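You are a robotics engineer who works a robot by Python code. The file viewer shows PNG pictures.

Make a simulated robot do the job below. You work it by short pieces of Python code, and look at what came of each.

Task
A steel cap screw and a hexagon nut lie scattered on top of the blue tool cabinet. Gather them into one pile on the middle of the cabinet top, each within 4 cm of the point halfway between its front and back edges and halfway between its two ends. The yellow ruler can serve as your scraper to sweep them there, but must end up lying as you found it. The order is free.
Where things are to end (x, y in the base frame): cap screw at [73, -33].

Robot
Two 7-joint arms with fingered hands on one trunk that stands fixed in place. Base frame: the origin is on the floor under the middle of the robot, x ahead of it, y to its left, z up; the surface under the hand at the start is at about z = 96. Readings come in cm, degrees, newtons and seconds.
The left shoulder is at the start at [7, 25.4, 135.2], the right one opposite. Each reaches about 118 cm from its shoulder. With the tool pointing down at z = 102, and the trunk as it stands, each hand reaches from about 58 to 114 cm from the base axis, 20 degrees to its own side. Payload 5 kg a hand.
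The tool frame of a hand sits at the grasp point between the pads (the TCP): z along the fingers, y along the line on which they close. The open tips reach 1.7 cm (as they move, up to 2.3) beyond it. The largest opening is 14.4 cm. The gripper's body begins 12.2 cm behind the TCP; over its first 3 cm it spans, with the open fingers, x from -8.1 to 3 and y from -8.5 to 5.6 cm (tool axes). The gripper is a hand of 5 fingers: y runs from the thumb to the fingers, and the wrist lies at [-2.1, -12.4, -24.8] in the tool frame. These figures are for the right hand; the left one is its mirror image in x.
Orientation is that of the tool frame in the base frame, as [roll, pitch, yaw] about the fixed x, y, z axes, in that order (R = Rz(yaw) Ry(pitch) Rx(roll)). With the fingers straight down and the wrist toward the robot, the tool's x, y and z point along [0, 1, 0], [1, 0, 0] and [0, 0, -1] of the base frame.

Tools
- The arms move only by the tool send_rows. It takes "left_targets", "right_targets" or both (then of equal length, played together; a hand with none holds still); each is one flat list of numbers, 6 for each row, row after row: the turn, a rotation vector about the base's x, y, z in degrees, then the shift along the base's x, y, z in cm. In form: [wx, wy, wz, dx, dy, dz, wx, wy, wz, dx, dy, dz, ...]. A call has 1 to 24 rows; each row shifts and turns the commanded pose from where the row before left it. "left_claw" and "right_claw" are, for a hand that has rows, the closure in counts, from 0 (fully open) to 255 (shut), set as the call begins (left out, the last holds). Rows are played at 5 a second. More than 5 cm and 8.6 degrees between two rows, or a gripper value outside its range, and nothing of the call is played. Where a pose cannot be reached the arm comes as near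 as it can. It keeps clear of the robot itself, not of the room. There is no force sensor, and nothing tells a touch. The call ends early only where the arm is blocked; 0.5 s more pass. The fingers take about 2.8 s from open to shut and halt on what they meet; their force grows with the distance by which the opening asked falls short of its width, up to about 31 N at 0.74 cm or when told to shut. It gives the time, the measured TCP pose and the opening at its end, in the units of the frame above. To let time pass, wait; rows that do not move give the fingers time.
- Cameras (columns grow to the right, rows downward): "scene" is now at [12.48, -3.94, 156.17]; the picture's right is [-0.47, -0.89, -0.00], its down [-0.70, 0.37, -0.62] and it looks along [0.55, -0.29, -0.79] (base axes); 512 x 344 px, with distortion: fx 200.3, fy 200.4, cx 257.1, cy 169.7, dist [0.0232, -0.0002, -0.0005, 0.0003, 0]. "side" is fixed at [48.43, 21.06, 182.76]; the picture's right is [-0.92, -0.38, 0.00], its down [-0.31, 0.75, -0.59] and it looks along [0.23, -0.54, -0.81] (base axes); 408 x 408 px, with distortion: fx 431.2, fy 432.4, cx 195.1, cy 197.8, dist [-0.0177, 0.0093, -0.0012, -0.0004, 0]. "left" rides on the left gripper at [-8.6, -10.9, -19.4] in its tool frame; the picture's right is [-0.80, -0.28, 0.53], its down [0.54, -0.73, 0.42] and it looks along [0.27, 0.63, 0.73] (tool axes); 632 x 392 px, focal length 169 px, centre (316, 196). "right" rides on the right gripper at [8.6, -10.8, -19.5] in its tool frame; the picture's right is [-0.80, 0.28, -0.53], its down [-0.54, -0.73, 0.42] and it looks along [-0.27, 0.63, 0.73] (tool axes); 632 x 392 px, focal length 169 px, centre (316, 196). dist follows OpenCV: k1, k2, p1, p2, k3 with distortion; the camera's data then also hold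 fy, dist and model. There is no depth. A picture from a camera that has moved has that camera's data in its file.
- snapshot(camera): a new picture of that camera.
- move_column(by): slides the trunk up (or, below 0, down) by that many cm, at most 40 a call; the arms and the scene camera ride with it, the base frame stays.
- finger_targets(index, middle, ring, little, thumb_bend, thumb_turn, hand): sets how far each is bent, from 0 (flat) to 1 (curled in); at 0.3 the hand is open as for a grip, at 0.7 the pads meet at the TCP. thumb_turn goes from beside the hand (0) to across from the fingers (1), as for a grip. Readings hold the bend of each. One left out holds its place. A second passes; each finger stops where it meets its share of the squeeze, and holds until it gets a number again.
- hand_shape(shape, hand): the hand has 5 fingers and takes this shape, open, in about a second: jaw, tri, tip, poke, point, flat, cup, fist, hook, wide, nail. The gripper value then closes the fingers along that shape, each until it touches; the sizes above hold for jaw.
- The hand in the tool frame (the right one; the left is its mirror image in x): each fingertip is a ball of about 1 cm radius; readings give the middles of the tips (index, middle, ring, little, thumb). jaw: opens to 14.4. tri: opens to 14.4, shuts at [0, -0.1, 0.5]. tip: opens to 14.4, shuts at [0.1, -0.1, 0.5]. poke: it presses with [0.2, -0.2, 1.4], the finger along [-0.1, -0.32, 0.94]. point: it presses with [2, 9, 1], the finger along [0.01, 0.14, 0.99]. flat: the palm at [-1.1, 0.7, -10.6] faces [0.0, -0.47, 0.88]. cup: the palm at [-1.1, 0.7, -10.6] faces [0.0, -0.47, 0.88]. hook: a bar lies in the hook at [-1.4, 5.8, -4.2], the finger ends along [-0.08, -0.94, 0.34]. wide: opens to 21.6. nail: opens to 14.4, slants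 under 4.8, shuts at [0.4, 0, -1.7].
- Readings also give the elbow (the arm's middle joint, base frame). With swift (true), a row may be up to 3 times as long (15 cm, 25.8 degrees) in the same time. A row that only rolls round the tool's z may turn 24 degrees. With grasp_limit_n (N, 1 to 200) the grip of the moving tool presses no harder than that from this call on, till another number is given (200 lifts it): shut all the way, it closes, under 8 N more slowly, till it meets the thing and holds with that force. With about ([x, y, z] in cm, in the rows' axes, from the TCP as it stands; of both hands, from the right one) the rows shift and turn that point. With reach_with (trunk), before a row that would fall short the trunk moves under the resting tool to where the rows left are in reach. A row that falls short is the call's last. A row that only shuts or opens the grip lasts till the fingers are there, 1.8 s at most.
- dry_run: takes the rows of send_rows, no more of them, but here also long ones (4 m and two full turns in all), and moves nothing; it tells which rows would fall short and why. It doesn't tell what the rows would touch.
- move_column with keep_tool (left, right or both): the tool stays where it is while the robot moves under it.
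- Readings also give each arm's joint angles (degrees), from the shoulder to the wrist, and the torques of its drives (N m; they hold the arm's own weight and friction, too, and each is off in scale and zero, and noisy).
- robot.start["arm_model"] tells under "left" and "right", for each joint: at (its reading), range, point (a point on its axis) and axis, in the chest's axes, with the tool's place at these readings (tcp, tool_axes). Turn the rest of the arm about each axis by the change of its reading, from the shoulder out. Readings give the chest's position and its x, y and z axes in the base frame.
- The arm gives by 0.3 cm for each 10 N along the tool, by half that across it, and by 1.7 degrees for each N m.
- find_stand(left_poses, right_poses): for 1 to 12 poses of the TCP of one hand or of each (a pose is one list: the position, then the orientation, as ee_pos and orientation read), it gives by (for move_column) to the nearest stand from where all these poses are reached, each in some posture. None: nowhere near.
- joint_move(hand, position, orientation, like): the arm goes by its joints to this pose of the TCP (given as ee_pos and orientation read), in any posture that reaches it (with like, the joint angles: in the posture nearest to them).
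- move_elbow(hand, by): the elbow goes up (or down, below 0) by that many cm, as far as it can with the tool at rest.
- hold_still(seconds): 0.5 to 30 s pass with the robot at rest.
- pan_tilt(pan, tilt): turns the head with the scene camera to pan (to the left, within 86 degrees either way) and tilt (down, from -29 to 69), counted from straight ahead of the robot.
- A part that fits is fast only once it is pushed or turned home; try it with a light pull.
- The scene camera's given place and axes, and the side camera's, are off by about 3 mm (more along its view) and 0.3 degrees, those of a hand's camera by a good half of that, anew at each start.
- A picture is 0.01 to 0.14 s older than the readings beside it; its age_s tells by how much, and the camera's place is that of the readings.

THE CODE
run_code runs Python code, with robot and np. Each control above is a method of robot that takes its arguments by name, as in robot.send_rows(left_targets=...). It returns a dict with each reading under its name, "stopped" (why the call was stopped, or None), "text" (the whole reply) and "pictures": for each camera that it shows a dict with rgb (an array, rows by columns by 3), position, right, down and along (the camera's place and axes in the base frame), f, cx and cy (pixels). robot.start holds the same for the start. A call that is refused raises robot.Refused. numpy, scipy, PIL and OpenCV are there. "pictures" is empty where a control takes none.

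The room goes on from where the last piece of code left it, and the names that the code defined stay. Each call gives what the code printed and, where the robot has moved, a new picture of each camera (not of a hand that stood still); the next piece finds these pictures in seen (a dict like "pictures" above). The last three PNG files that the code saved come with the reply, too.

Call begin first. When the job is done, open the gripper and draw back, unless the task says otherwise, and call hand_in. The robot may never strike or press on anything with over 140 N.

Request:
begin()

```text
The code runs in /workdir/runs/start0.
time: 0.0
left_ee_pos: [83.4, -1.68, 119.47]
left_orientation: [-179.9, -0.1, 90.0]
left_grip_width: 14.36
left_shape: jaw
left_bend: [0.3, 0.3, 0.3, 0.3, 0.3, 0.97]
left_fingertips: [[-0.91, 8.11, 0.42], [1.56, 8.2, 0.68], [3.88, 8.35, -0.02], [6.02, 7.94, -2.6], [-0.01, -8.33, 0.23]]
left_joint angles: [62.2, 3.2, -35.9, 90.3, 17.7, -108.4, 38.2]
left_joint torques: [53.71, -2.94, 9.98, 9.97, -1.24, 3.19, 0.41]
left_elbow: [49.62, 26.0, 116.03]
right_ee_pos: [58.4, -56.07, 115.9]
right_orientation: [-180.0, -0.1, 90.0]
right_grip_width: 14.35
right_shape: jaw
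right_bend: [0.3, 0.3, 0.3, 0.3, 0.3, 0.97]
right_fingertips: [[0.93, 8.09, 0.47], [-1.58, 8.25, 0.62], [-3.84, 8.31, 0.02], [-6.08, 8.07, -2.59], [0.01, -8.35, 0.27]]
right_joint angles: [13.7, 116.3, -24.4, 121.0, 88.7, -35.8, 31.4]
right_joint torques: [17.15, 32.71, 17.2, -5.1, -0.5, 2.29, -0.27]
right_elbow: [5.44, -67.93, 154.94]
trunk travel left (down, up): [-45.0, 49.0]
chest position: [0.7, -0.31, 135.21]
chest axes: [[1.0, 0.0, -0.005], [0.0, 1.0, 0.0027], [0.005, -0.0027, 1.0]]
head pan, tilt: [-27.7, 51.5]
at 0 s; pictures: scene, right, left, side
```

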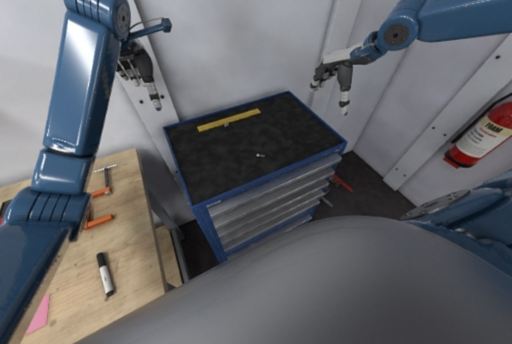

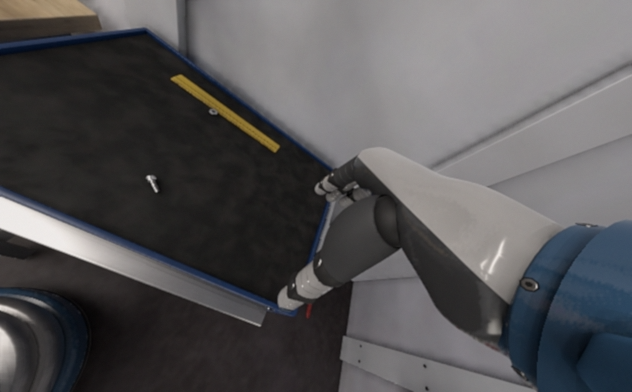

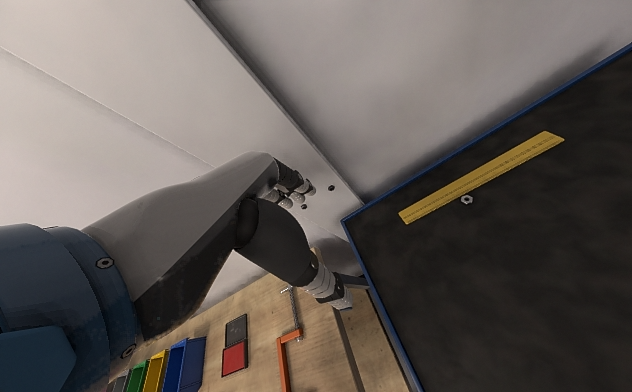

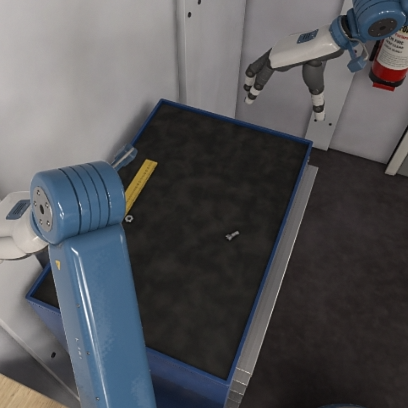

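```python
import numpy as np, cv2, json
from PIL import Image
S=robot.start
print(S.keys())
for k,p in S['pictures'].items():
    print(k,{a:(b if a!='rgb' else b.shape) for a,b in p.items()})
print(S['arm_model'])
def up(p,name,box=None,s=3):
    im=p['rgb']
    if box: im=im[box[1]:box[3],box[0]:box[2]]
    im=cv2.resize(im,None,fx=s,fy=s,interpolation=cv2.INTER_CUBIC)
    Image.fromarray(im).save(name)
P0=S['pictures']
up(P0['scene'],'a.png',(150,70,370,270),5)
up(P0['left'],'b.png',(330,30,632,392),3)
up(P0['right'],'c.png',(0,10,360,340),3)
```

```text
dict_keys(['stopped', 'text', 'time', 'left_ee_pos', 'left_orientation', 'left_grip_width', 'left_shape', 'left_bend', 'left_fingertips', 'left_joint angles', 'left_joint torques', 'left_elbow', 'right_ee_pos', 'right_orientation', 'right_grip_width', 'right_shape', 'right_bend', 'right_fingertips', 'right_joint angles', 'right_joint torques', 'right_elbow', 'trunk travel left (down, up)', 'chest position', 'chest axes', 'head pan, tilt', 'pictures', 'arm_model'])
scene {'position': array([ 12.48,  -3.94, 156.17]), 'right': array([-4.652e-01, -8.852e-01, -1.000e-04]), 'down': array([-0.6957,  0.3656, -0.6184]), 'along': array([ 0.5474, -0.2876, -0.7859]), 'f': 200.3, 'cx': 257.1, 'cy': 169.7, 'fy': 200.4, 'dist': array([ 0.0232, -0.0002, -0.0005,  0.0003,  0.    ]), 'model': 'radial', 'age_s': 0.023, 'rgb': (344, 512, 3)}
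right {'position': array([ 47.46, -47.49, 135.38]), 'right': array([ 0.2863, -0.7971,  0.5316]), 'down': array([-0.7258, -0.5426, -0.4229]), 'along': array([ 0.6255, -0.2647, -0.7339]), 'f': 169.4, 'cx': 316.0, 'cy': 196.0, 'age_s': 0.039, 'rgb': (392, 632, 3)}
left {'position': array([ 72.6 , -10.51, 138.9 ]), 'right': array([-0.2837, -0.7956, -0.5353]), 'down': array([-0.7266,  0.5427, -0.4214]), 'along': array([ 0.6258,  0.2694, -0.732 ]), 'f': 169.4, 'cx': 316.0, 'cy': 196.0, 'age_s': 0.019, 'rgb': (392, 632, 3)}
side {'position': array([ 48.43,  21.06, 182.76]), 'right': array([-0.9235, -0.3837,  0.    ]), 'down': array([-0.3104,  0.747 , -0.5879]), 'along': array([ 0.2256, -0.543 , -0.8089]), 'f': 431.2, 'cx': 195.1, 'cy': 197.8, 'fy': 432.4, 'dist': array([-0.0177,  0.0093, -0.0012, -0.0004,  0.    ]), 'model': 'radial', 'age_s': 0.019, 'rgb': (408, 408, 3)}
{'left': {'at': [62.16, 3.19, -35.91, 90.33, 17.73, -108.44, 38.25], 'range': [[-66.0, 170.0], [-23.0, 147.0], [-147.0, 147.0], [2.0, 144.0], [-164.0, 164.0], [-115.0, 115.0], [-172.0, 172.0]], 'point': [[6.32, 17.54, 0.03], [6.32, 25.74, 0.01], [18.75, 26.5, -6.48], [49.17, 26.24, -19.13], [57.8, 18.34, -10.97], [69.5, 1.19, 9.81], [72.85, 1.17, 5.45]], 'axis': [[0.0, -1.0, 0.0027], [0.4625, 0.0024, 0.8866], [-0.8852, -0.0544, 0.4619], [-0.2313, -0.8101, -0.5387], [-0.3985, 0.584, -0.7072], [-0.4906, -0.7872, -0.3737], [-0.6091, 0.0031, 0.7931]], 'slides': [False, False, False, False, False, False, False], 'tcp': [82.16, -1.04, -14.89], 'tool_axes': [[-0.0005, 1.0, -0.0043], [1.0, 0.0006, 0.0091], [0.0091, -0.0043, -0.9999]]}, 'right': {'at': [13.74, 116.32, -24.38, 120.96, 88.7, -35.77, 31.38], 'range': [[-66.0, 170.0], [-23.0, 147.0], [-147.0, 147.0], [2.0, 144.0], [-164.0, 164.0], [-115.0, 115.0], [-172.0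, 172.0]], 'point': [[6.32, -16.8, 0.12], [6.32, -25.0, 0.14], [4.81, -37.57, 6.22], [4.71, -67.54, 19.91], [18.45, -66.38, 16.25], [44.59, -57.47, 6.25], [47.94, -57.49, 1.88]], 'axis': [[0.0, -1.0, 0.0027], [-0.9702, -0.0006, -0.2424], [-0.1075, -0.8951, 0.4326], [0.2026, 0.4063, 0.891], [0.89, 0.3032, -0.3407], [0.4131, -0.8525, 0.3203], [0.6091, -0.0028, -0.7931]], 'slides': [False, False, False, False, False, False, False], 'tcp': [57.25, -55.43, -18.47], 'tool_axes': [[-0.0002, 1.0, -0.0037], [1.0, 0.0002, 0.0092], [0.0092, -0.0037, -1.0]]}}
at 0 s; pictures: a.png, b.png, c.png
```

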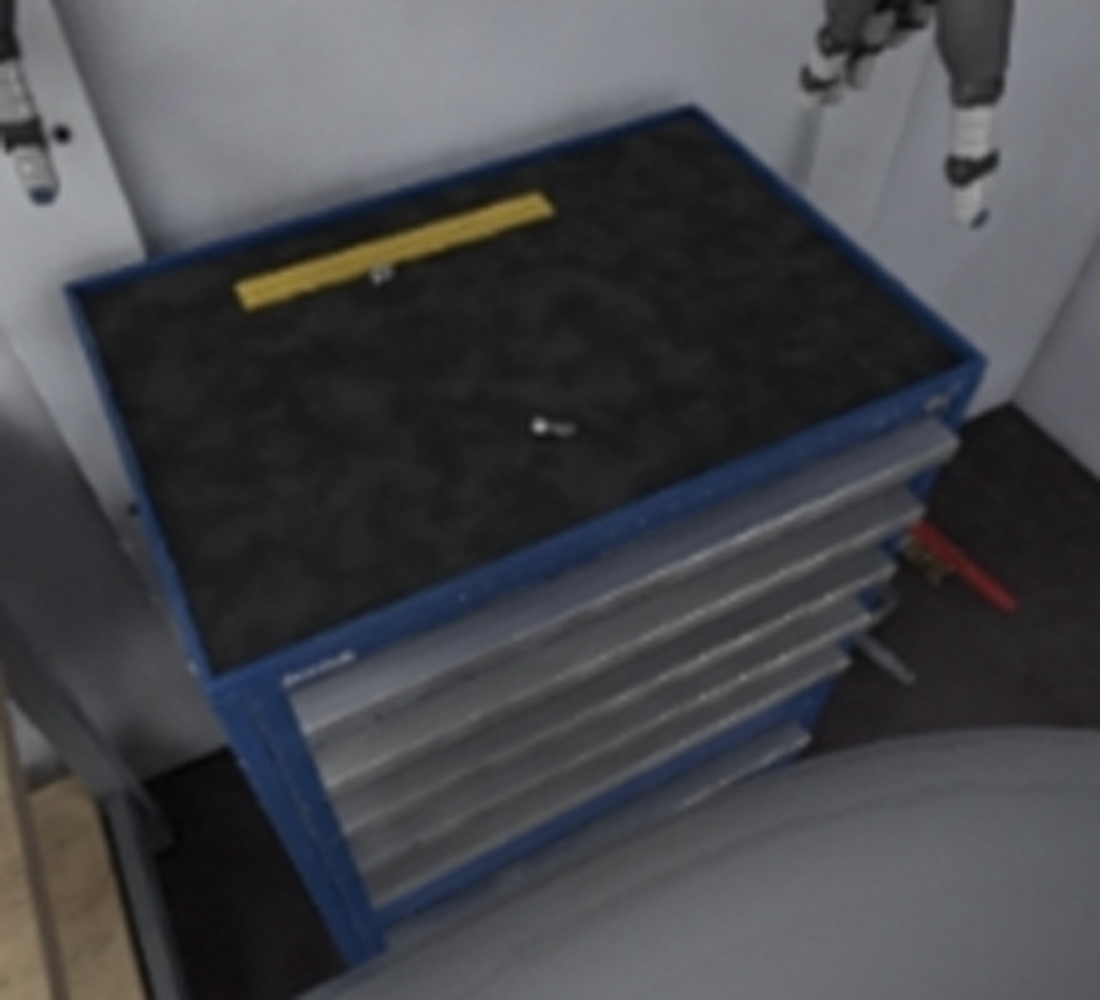

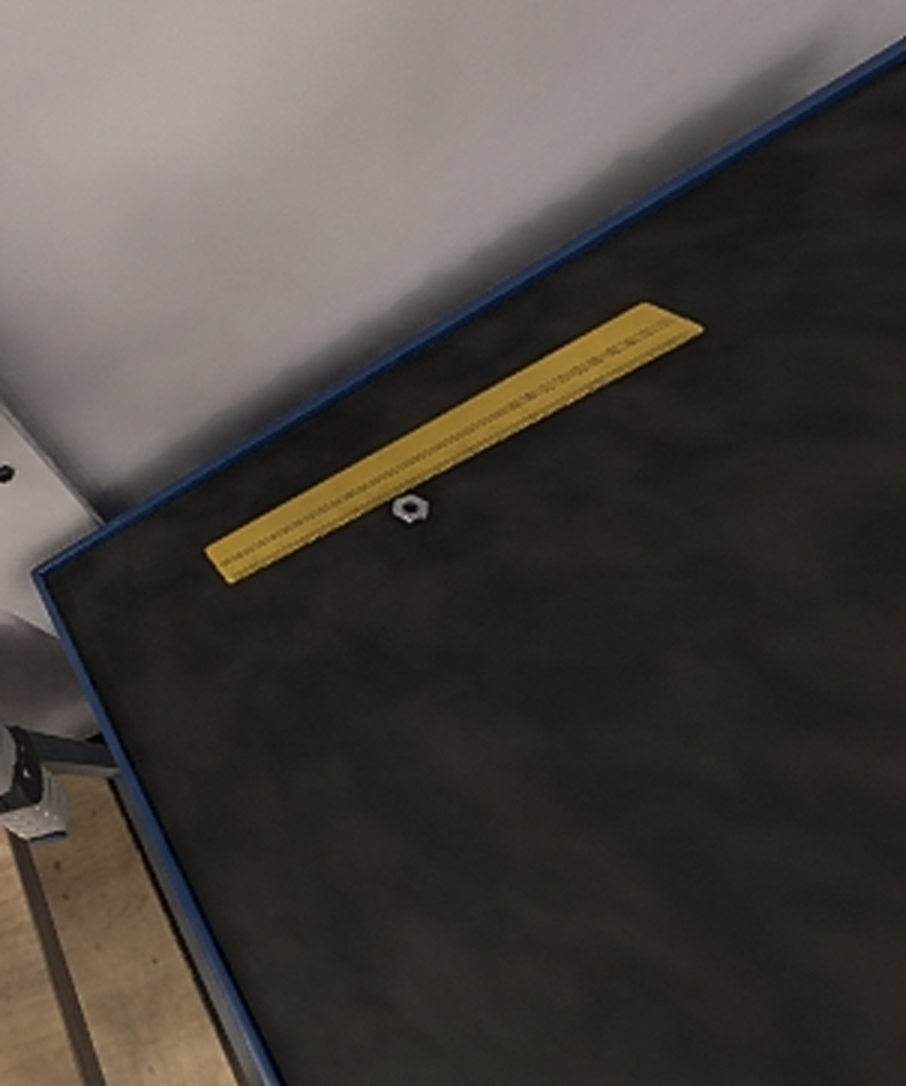

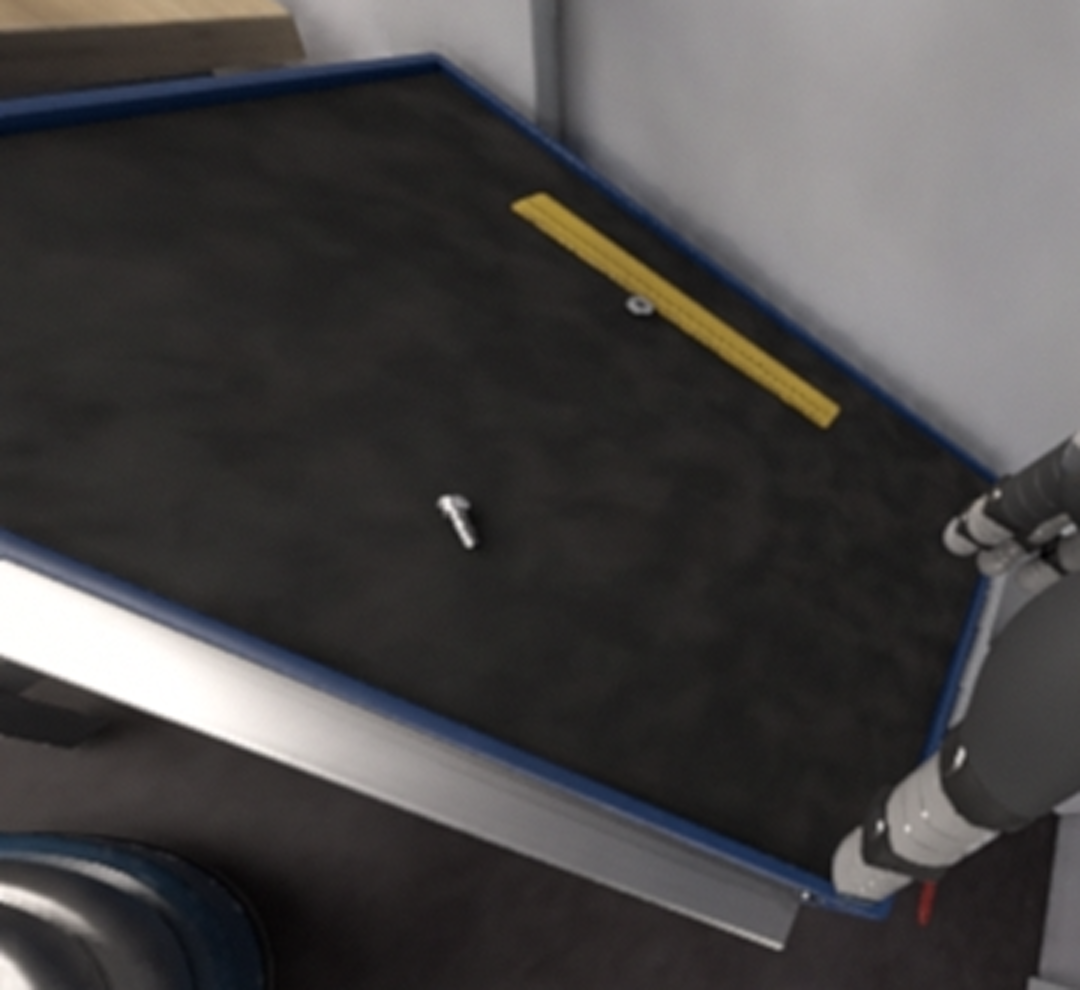

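```python
def ray(p,u,v):
    fx=p['f'];fy=p.get('fy',fx)
    if 'dist' in p:
        K=np.array([[fx,0,p['cx']],[0,fy,p['cy']],[0,0,1]])
        x,y=cv2.undistortPoints(np.array([[[u,v]]],float),K,np.array(p['dist'])).ravel()
    else: x=(u-p['cx'])/fx;y=(v-p['cy'])/fy
    d=np.array(p['right'])*x+np.array(p['down'])*y+np.array(p['along'])
    return np.array(p['position']),d/np.linalg.norm(d)
def onz(p,u,v,z):
    o,d=ray(p,u,v);return o+d*(z-o[2])/d[2]
def tri(obs):
    A=np.zeros((3,3));b=np.zeros(3);R=[ray(*o) for o in obs]
    for o,d in R:
        M=np.eye(3)-np.outer(d,d);A+=M;b+=M@o
    X=np.linalg.solve(A,b)
    return X,[round(float(np.linalg.norm(np.cross(X-o,d))),2) for o,d in R]
def proj(p,X):
    X=np.atleast_2d(np.array(X,float))-p['position']
    x=X@p['right']/(X@p['along']);y=X@p['down']/(X@p['along'])
    if 'dist' in p:
        k1,k2,p1,p2,k3=p['dist'];r=x*x+y*y;f=1+k1*r+k2*r*r+k3*r**3
        x,y=x*f+2*p1*x*y+p2*(r+2*x*x),y*f+p1*(r+2*y*y)+2*p2*x*y
    return np.stack([x*p['f']+p['cx'],y*p.get('fy',p['f'])+p['cy']],1)
np.set_printoptions(precision=2,suppress=True)
sc=lambda u,v:(P0['scene'],150+(u+.5)/5-.5,70+(v+.5)/5-.5)
le=lambda u,v:(P0['left'],330+(u+.5)/3-.5,30+(v+.5)/3-.5)
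ri=lambda u,v:(P0['right'],0+(u+.5)/3-.5,10+(v+.5)/3-.5)
si=lambda u,v:(P0['side'],u,v)
for n,o in dict(nut=[sc(381,273),le(411,508),ri(640,305),si(129,218)],screw=[sc(552,428),ri(460,520),si(232.5,235.5)],
 r_fl=[sc(247,311),le(229,583),ri(511,207)],r_bl=[sc(233,285),le(205,551),ri(543,192)],r_fr=[sc(555,212),le(705,328),ri(827,429),si(157,163)],r_br=[sc(540,192),le(646,302),ri(841,408),si(146,159)],
 c_bl=[sc(66,287),le(33,572),ri(438,54),si(25,296)],c_br=[sc(693,104),si(162,98)],c_fr=[sc(988,360),si(313,141),ri(890,915)],c_fl=[sc(209,688),si(229,384)]).items():
    print(n,*tri(o))
up(P0['side'],'a.png',None,3)
```

```text
nut [ 84.81 -25.28  96.54] [0.39, 0.37, 0.31, 0.03]
screw [ 60.28 -30.19  96.52] [0.21, 0.19, 0.02]
r_fl [ 86.21 -12.86  95.91] [0.37, 0.44, 0.37]
r_bl [ 89.4  -12.86  96.44] [0.23, 0.21, 0.18]
r_fr [ 86.56 -44.33  95.57] [0.46, 0.34, 0.31, 0.19]
r_br [ 89.7  -44.18  96.01] [0.57, 0.27, 0.37, 0.22]
c_bl [95.55  0.83 96.91] [0.42, 0.27, 0.41, 0.27]
c_br [ 95.89 -67.28  95.89] [0.12, 0.12]
c_fr [ 50.25 -67.55  95.72] [0.12, 0.25, 0.25]
c_fl [49.95  0.76 96.81] [0.09, 0.09]
at 0 s; pictures: a.png
```

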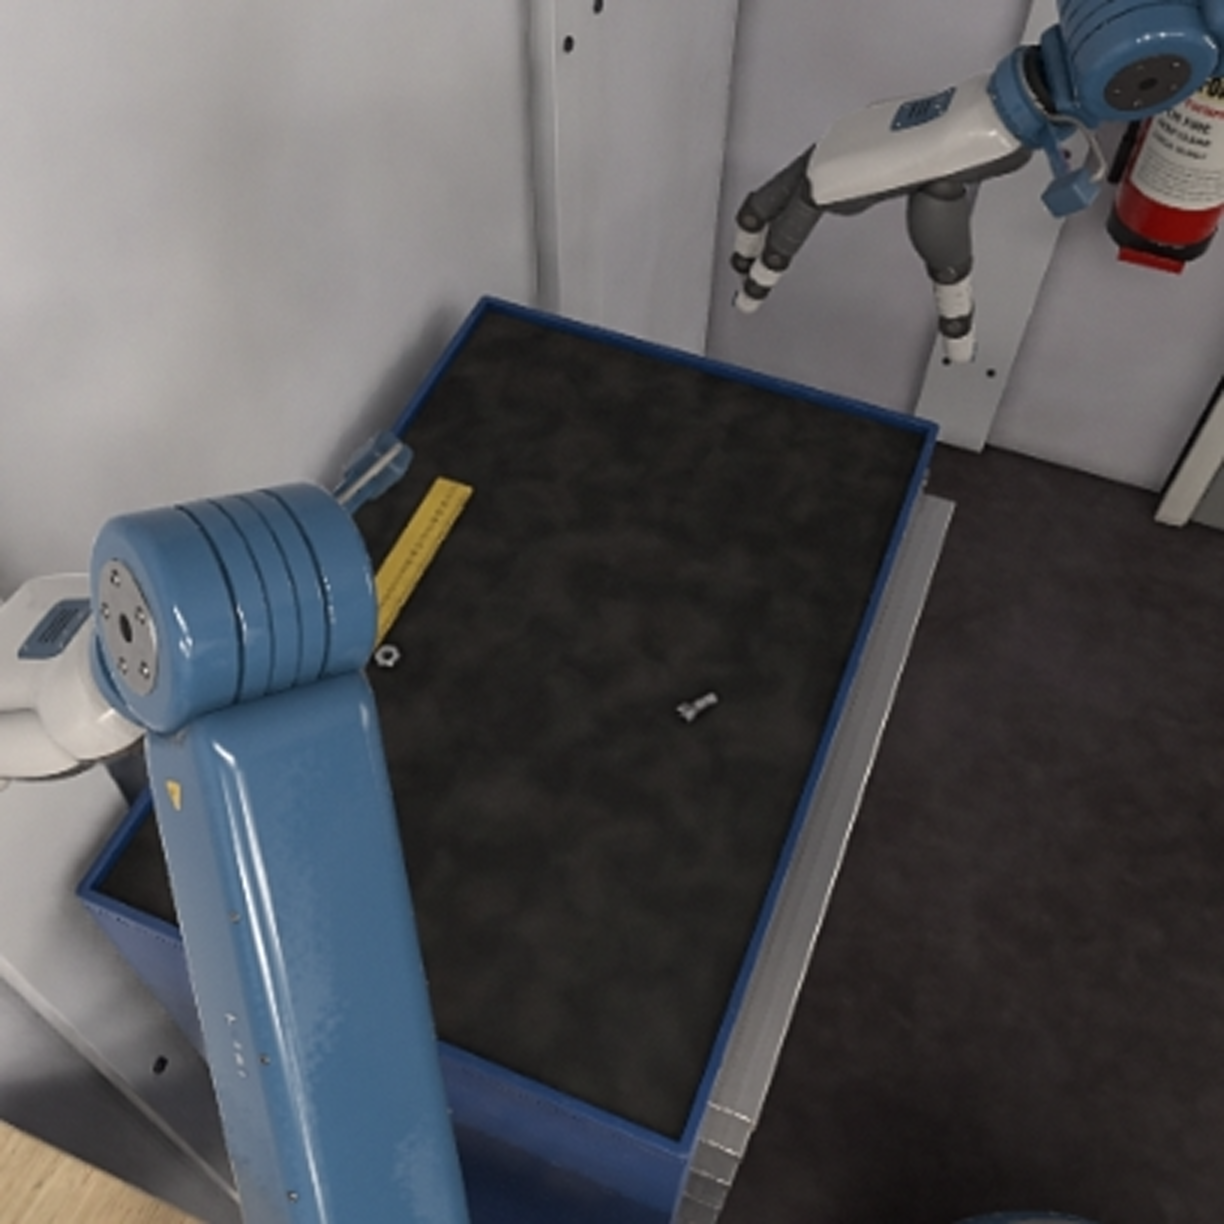

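```python
from scipy.spatial.transform import Rotation as Rot
last=dict(S)
def Rof(o): return Rot.from_euler('xyz',o,degrees=True)
R0=Rof([180,0,90])
cmd={h:[np.array(S[h+'_ee_pos'],float),Rof(S[h+'_orientation'])] for h in('left','right')}
def rep(r,h='right'):
    global last
    last=r
    print('t',r['time'],'stop',r['stopped'],h,r[h+'_ee_pos'],r[h+'_orientation'],'w',r[h+'_grip_width'])
def rows_to(h,pos,R=None,step=3,astep=6):
    p,Rc=cmd[h];R=Rc if R is None else R
    d=np.array(pos,float)-p;w=(R*Rc.inv()).as_rotvec(degrees=True)
    n=int(max(1,np.ceil(np.linalg.norm(d)/step-1e-6),np.ceil(np.linalg.norm(w)/astep-1e-6)))
    return [list(w/n)+list(d/n)]*n,R
def move(h,pos,R=None,step=3,astep=6,**kw):
    rows,R=rows_to(h,pos,R,step,astep)
    for i in range(0,len(rows),24):
        r=robot.send_rows(**{h+'_targets':[float(x) for row in rows[i:i+24] for x in row]},**kw)
        if r['stopped']:
            rep(r,h);print(r['text'][:600]);cmd[h]=[np.array(r[h+'_ee_pos'],float),Rof(r[h+'_orientation'])];return r
    cmd[h]=[np.array(pos,float),R];rep(r,h);return r
def dry(h,pos,R=None):
    p,Rc=cmd[h];R=Rc if R is None else R
    d=np.array(pos,float)-p;w=(R*Rc.inv()).as_rotvec(degrees=True)
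    r=robot.dry_run(**{h+'_targets':[float(x) for x in list(w)+list(d)]});print(r['text'])
def claw(h,c,n=1,**kw):
    r=robot.send_rows(**{h+'_targets':[0.]*6*n,h+'_claw':c},**kw);rep(r,h);print(r[h+'_fingertips'],r[h+'_bend']);return r
print(tri([(P0['left'],331,187),sc(62,133)]))
r=robot.hand_shape(shape='nail',hand='right');print(r['text'])
for c in (150,175,200,225):
    r=claw('right',c,3)
```

```text
(array([ 97.25,  -4.09, 109.6 ]), [0.17, 0.17])
time: 0.9
left_ee_pos: [83.35, -1.72, 119.44]
left_orientation: [-179.9, -0.1, 90.0]
left_grip_width: 14.36
left_shape: jaw
left_bend: [0.3, 0.3, 0.3, 0.3, 0.3, 0.97]
left_fingertips: [[-0.91, 8.11, 0.42], [1.56, 8.2, 0.68], [3.88, 8.35, -0.02], [6.02, 7.94, -2.6], [-0.01, -8.33, 0.23]]
left_joint angles: [62.2, 3.2, -35.9, 90.3, 17.7, -108.5, 38.3]
left_joint torques: [54.92, -3.74, 10.79, 11.08, -1.03, 3.12, 0.53]
left_elbow: [49.62, 26.0, 116.03]
right_ee_pos: [58.39, -56.17, 115.88]
right_orientation: [-179.9, -0.1, 89.9]
right_grip_width: 14.0
right_shape: nail
right_bend: [0.32, 0.9, 0.94, 0.92, 0.31, 0.97]
right_fingertips: [[0.15, 7.59, 0.64], [-1.26, -0.57, -5.95], [-3.62, -1.07, -7.62], [-5.22, -1.3, -7.77], [0.01, -8.35, 0.27]]
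right_joint angles: [13.8, 116.4, -24.4, 121.0, 88.8, -35.8, 31.3]
right_joint torques: [15.73, 32.3, 17.25, -5.98, -0.39, 2.02, -0.28]
right_elbow: [5.71, -67.84, 155.3]
trunk travel left (down, up): [-45.0, 49.0]
chest position: [0.68, -0.31, 135.21]
chest axes: [[1.0, 0.0, -0.0049], [0.0, 1.0, 0.0027], [0.0049, -0.0027, 1.0]]
head pan, tilt: [-27.7, 51.5]
t 4.1 stop None right [58.09, -55.9, 115.94] [-179.9, -0.1, 90.0] w 5.85
[[0.02, 3.91, -0.64], [-1.29, -0.49, -6.79], [-3.45, -1.03, -7.81], [-5.19, -1.25, -8.79], [0.01, -4.13, -0.73]] [0.58, 0.93, 0.95, 0.96, 0.48, 1.0]
t 5.5 stop None right [58.1, -55.91, 115.91] [-179.9, -0.2, 90.0] w 4.39
[[0.21, 3.28, -1.63], [-1.29, -0.49, -6.79], [-3.45, -1.03, -7.81], [-5.15, -1.15, -8.8], [0.2, -3.49, -1.81]] [0.68, 0.93, 0.95, 0.96, 0.48, 1.0]
t 7.0 stop None right [58.1, -55.91, 115.91] [-179.9, -0.2, 90.0] w 3.01
[[0.28, 2.58, -1.63], [-1.29, -0.49, -6.79], [-3.45, -1.03, -7.81], [-5.1, -1.11, -8.76], [0.3, -2.68, -1.83]] [0.71, 0.93, 0.95, 0.96, 0.48, 1.0]
t 8.5 stop None right [58.1, -55.91, 115.91] [-179.9, -0.2, 90.0] w 1.66
[[0.48, 1.83, -1.55], [-1.21, -0.53, -6.67], [-3.45, -1.03, -7.81], [-5.16, -1.24, -8.78], [0.31, -1.98, -1.83]] [0.73, 0.93, 0.95, 0.96, 0.5, 1.0]
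at 9 s; pictures: scene, right, side
```

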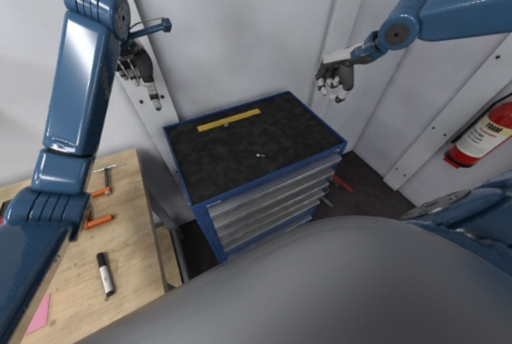

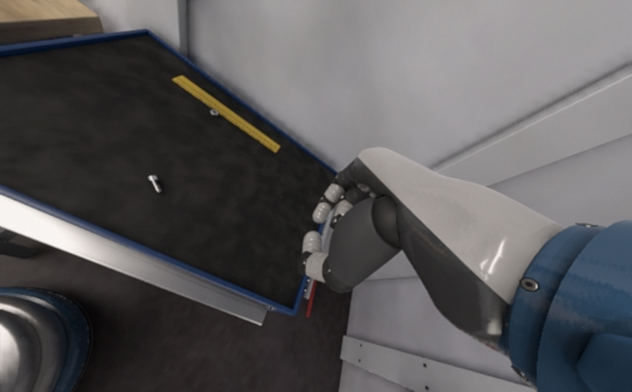

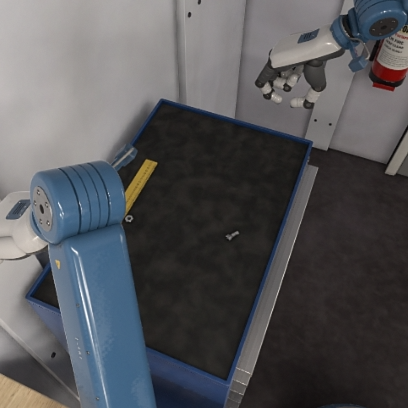

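```python
dry('left',[72,22,122],R0)
dry('right',[80,-29,110],R0)
dry('right',[87.9,-28.6,96],R0)
```

```text
every row is in reach
left fingertips at the last pose, as now bent (base frame): [[79.9, 21.2, 121.6], [80.0, 23.7, 121.5], [80.1, 26.0, 122.1], [79.8, 28.2, 124.7], [63.5, 22.1, 121.8]]
every row is in reach
right fingertips at the last pose, as now bent (base frame): [[81.8, -28.5, 111.7], [79.4, -30.1, 116.8], [78.9, -32.4, 117.9], [78.7, -34.1, 118.9], [77.9, -28.6, 111.9]]
every row is in reach
right fingertips at the last pose, as now bent (base frame): [[89.7, -28.1, 97.7], [87.3, -29.7, 102.8], [86.8, -32.0, 103.9], [86.6, -33.7, 104.9], [85.8, -28.2, 97.9]]
at 9 s; pictures: scene, side
```

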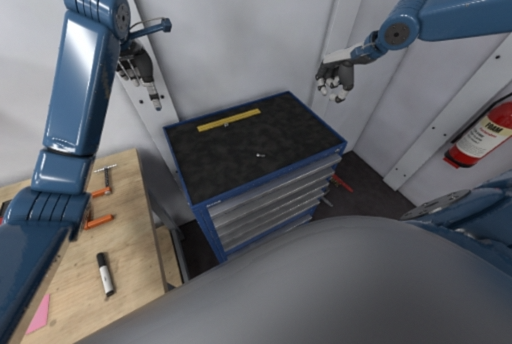

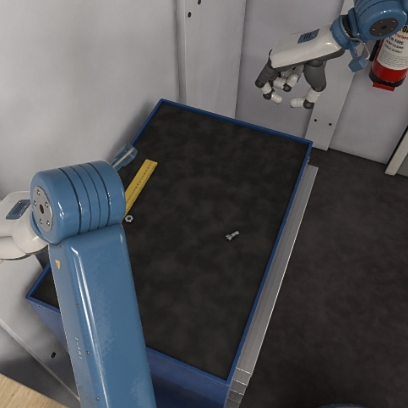

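```python
r=move('left',[74,18,120],R0);print(r['left_elbow'])
r=move('right',[80,-36,110],R0,right_claw=178);print(r['right_elbow'],r['right_joint angles'])
r=move('right',[80,-36,104],R0)
```

```text
t 11.3 stop None left [73.92, 18.04, 120.13] [-179.9, -0.1, 90.0] w 14.37
[43.09, 52.07, 121.98]
t 14.6 stop None right [80.1, -35.66, 110.27] [-179.8, -0.1, 90.1] w 4.09
[34.41, -56.42, 157.0] [-46.1, 136.2, 27.0, 103.6, 77.4, -32.3, 63.9]
t 15.5 stop None right [80.1, -35.94, 104.0] [-179.8, -0.2, 90.1] w 4.09
at 15 s; pictures: scene, right, left, side
```

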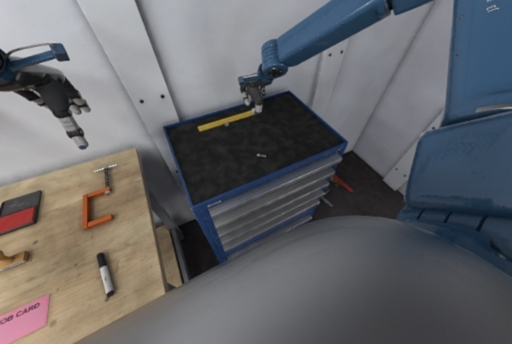

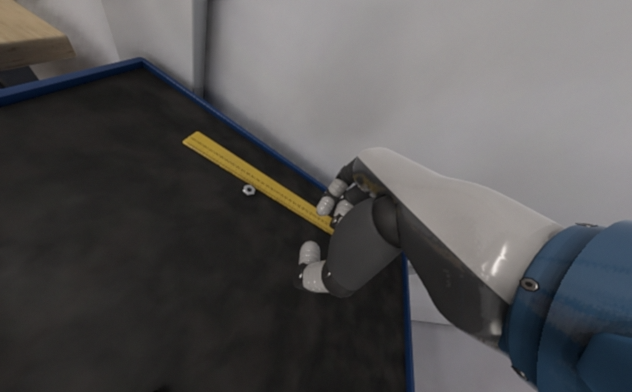

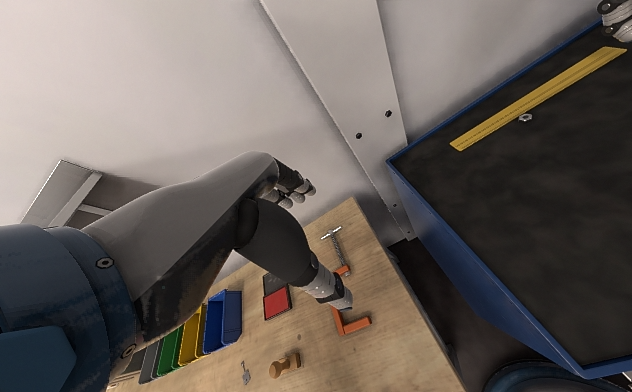

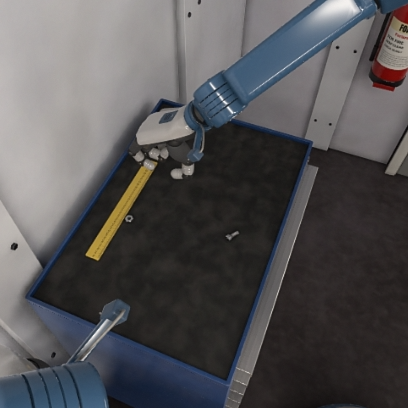

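```python
P1=dict(seen)
up(P1['right'],'a.png',(170,110,400,310),5)
up(P1['left'],'b.png',(432,0,632,180),5)
up(P1['side'],'c.png',(70,110,250,280),6)
for k in P1: print(k,P1[k]['position'])
```

```text
scene [ 12.73  -3.66 156.1 ]
right [ 69.27 -27.31 123.49]
left [ 63.19   9.39 139.57]
side [ 48.43  21.06 182.76]
at 15 s; pictures: a.png, b.png, c.png
```

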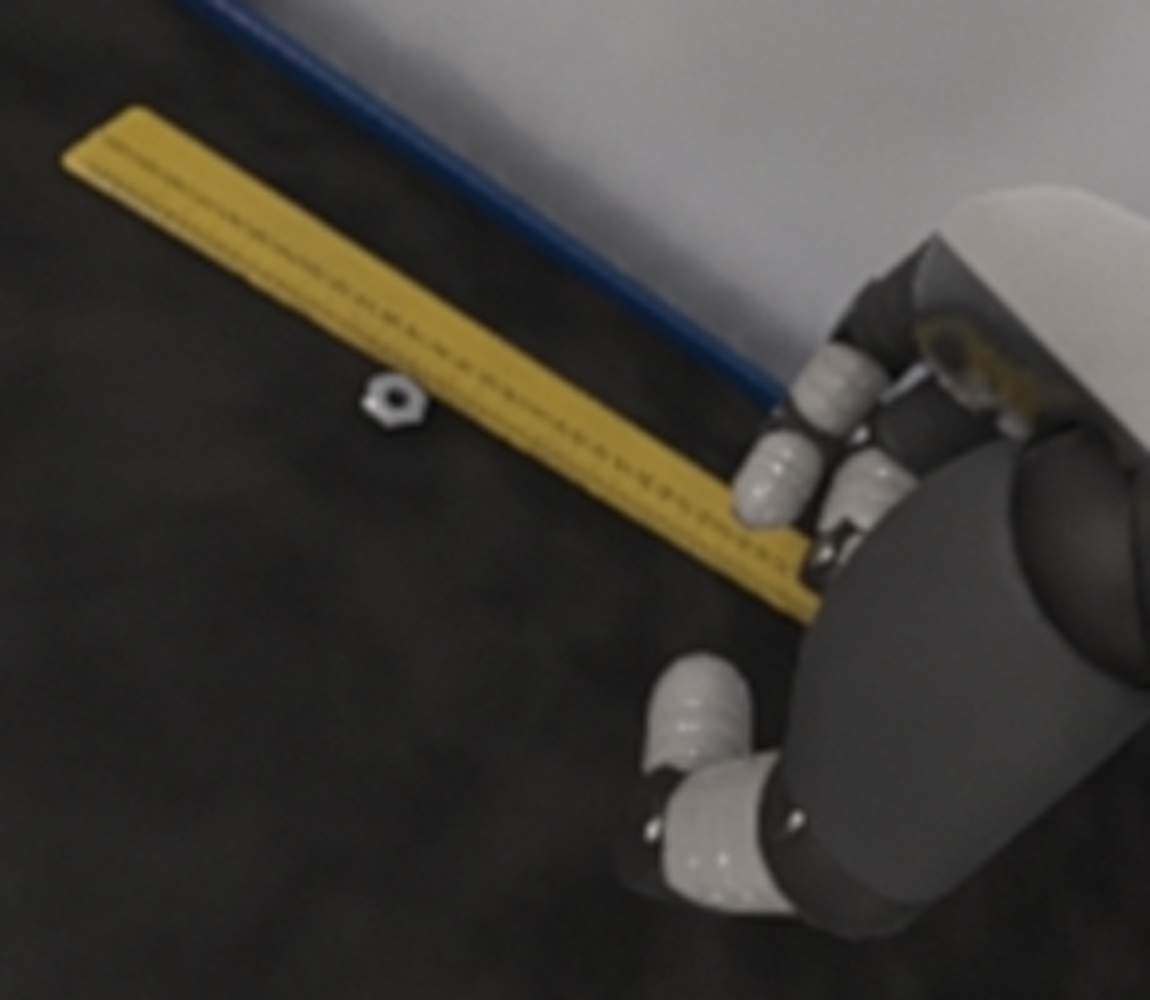

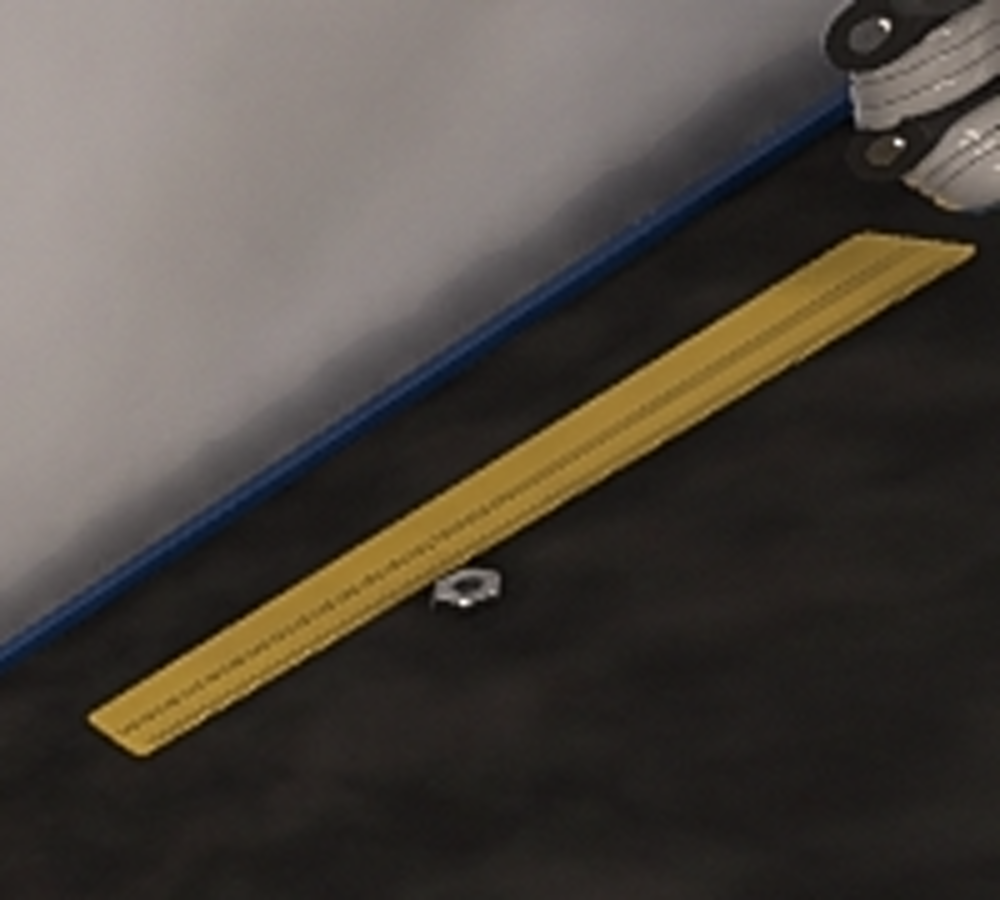

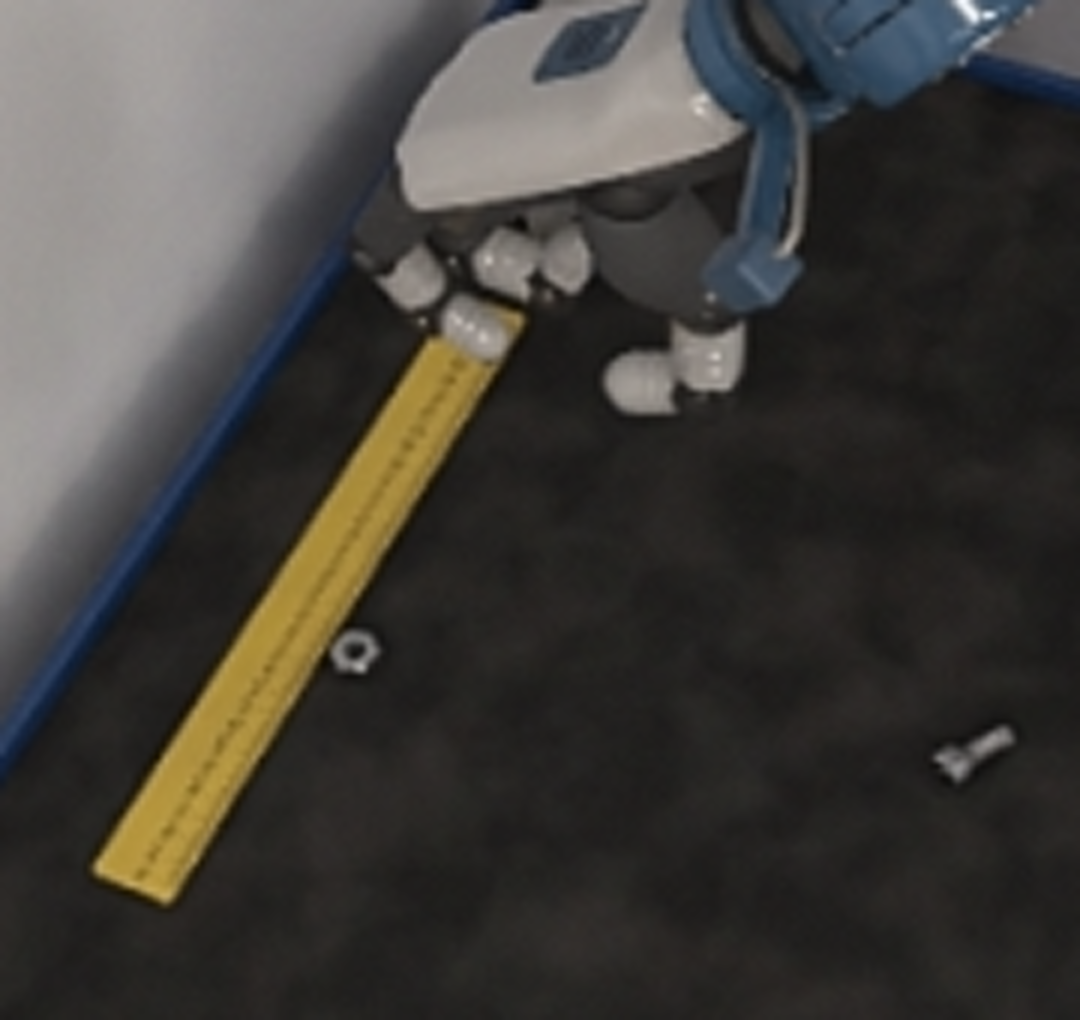

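```python
def Z(p,box,s): return lambda u,v:(p,box[0]+(u+.5)/s-.5,box[1]+(v+.5)/s-.5)
r1=Z(P1['right'],(170,110),5);l1=Z(P1['left'],(432,0),5);s1=Z(P1['side'],(70,110),6)
obs=dict(nut=[le(411,508),ri(640,305),r1(395,398),l1(468,585),s1(355,650)],
 r_fl=[le(229,584),ri(510,207),r1(58,160),l1(142,759),s1(170,908)],r_bl=[le(204,551),ri(543,192),r1(137,102),l1(85,717),s1(90,872)],
 r_fr=[le(706,328),ri(827,429),l1(980,248),s1(527,313)],r_br=[le(646,302),ri(841,408),l1(866,231)])
for n,o in obs.items():
    print(n,*tri(o)); print('   ',[onz(*a,96.3 if n!='nut' else 96.8)[:2] for a in o])
def tips(r,h='right'):
    return np.array(r[h+'_ee_pos'])+Rof(r[h+'_orientation']).apply(np.array(r[h+'_fingertips']))
T=tips(last);print(T)
print((proj(P1['right'],T)-[170,110]+.5)*5,(proj(P1['side'],T)-[70,110]+.5)*6)
```

```text
nut [ 84.87 -25.18  96.82] [0.25, 0.26, 0.08, 0.22, 0.13]
    [array([ 85.09, -25.35]), array([ 84.6 , -25.09]), array([ 84.79, -25.21]), array([ 85.12, -25.31]), array([ 84.74, -25.11])]
r_fl [ 86.2  -12.74  96.12] [0.37, 0.33, 0.03, 0.16, 0.21]
    [array([ 86.46, -12.96]), array([ 85.7 , -12.77]), array([ 86.07, -12.87]), array([ 86.25, -12.8 ]), array([ 85.98, -12.48])]
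r_bl [ 89.58 -12.75  96.45] [0.18, 0.16, 0.07, 0.17, 0.18]
    [array([ 89.7 , -12.93]), array([ 89.64, -12.5 ]), array([ 89.67, -12.75]), array([ 89.88, -12.9 ]), array([ 89.53, -12.64])]
r_fr [ 86.5  -44.15  96.06] [0.19, 0.22, 0.18, 0.17]
    [array([ 86.62, -44.  ]), array([ 85.97, -44.09]), array([ 86.56, -44.02]), array([ 86.22, -43.99])]
r_br [ 89.78 -43.95  96.38] [0.06, 0.08, 0.05]
    [array([ 89.87, -44.02]), array([ 89.74, -43.92]), array([ 89.85, -44.12])]
[[ 83.29 -35.78 105.64]
 [ 79.6  -37.17 110.67]
 [ 79.1  -39.42 111.8 ]
 [ 78.93 -41.17 112.8 ]
 [ 76.79 -35.71 105.85]]
[[ 776.99  500.3 ]
 [ 915.69  581.16]
 [1027.57  637.28]
 [1124.33  673.2 ]
 [ 710.03  710.71]] [[488.   326.03]
 [581.84 241.01]
 [617.21 183.07]
 [639.52 134.36]
 [639.02 373.31]]
at 15 s; pictures: none, as the robot has not moved
```

```python
RUL0=np.array([[86.2,-12.75],[89.6,-12.75],[89.8,-44.0],[86.45,-44.1]])
r=move('right',[88.1,-29.0,102],R0,step=2,right_claw=174)
r=move('right',[88.1,-29.0,97.5],R0,step=1)
print(r['right_fingertips'],r['right_joint angles'],r['right_joint torques'],tips(r))
def look(br=(230,130,400,310),bl=(450,10,632,170),bs=(70,130,210,280),s=6):
    P={k:robot.snapshot(camera=k)['pictures'][k] for k in('right','left','side')}
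    up(P['right'],'a.png',br,s);up(P['left'],'b.png',bl,s);up(P['side'],'c.png',bs,s)
    return P
P=look()
```

```text
t 17.8 stop None right [88.18, -28.91, 101.9] [-179.9, -0.1, 90.1] w 4.28
t 19.2 stop None right [87.74, -29.01, 98.39] [-179.9, -0.1, 90.1] w 4.28
[[0.18, 3.33, -1.61], [-1.21, -0.53, -6.67], [-3.45, -1.03, -7.81], [-5.23, -1.05, -8.73], [0.19, -3.37, -1.81]] [-66.0, 145.8, 35.7, 89.9, 68.0, -29.9, 74.4] [47.44, 6.05, 14.5, -7.06, -0.96, 0.61, -0.22] [[ 91.07 -28.83  99.99]
 [ 87.22 -30.23 105.06]
 [ 86.73 -32.48 106.2 ]
 [ 86.71 -34.26 107.11]
 [ 84.37 -28.83 100.21]]
at 19 s; pictures: scene, right, side, a.png, b.png, c.png
```

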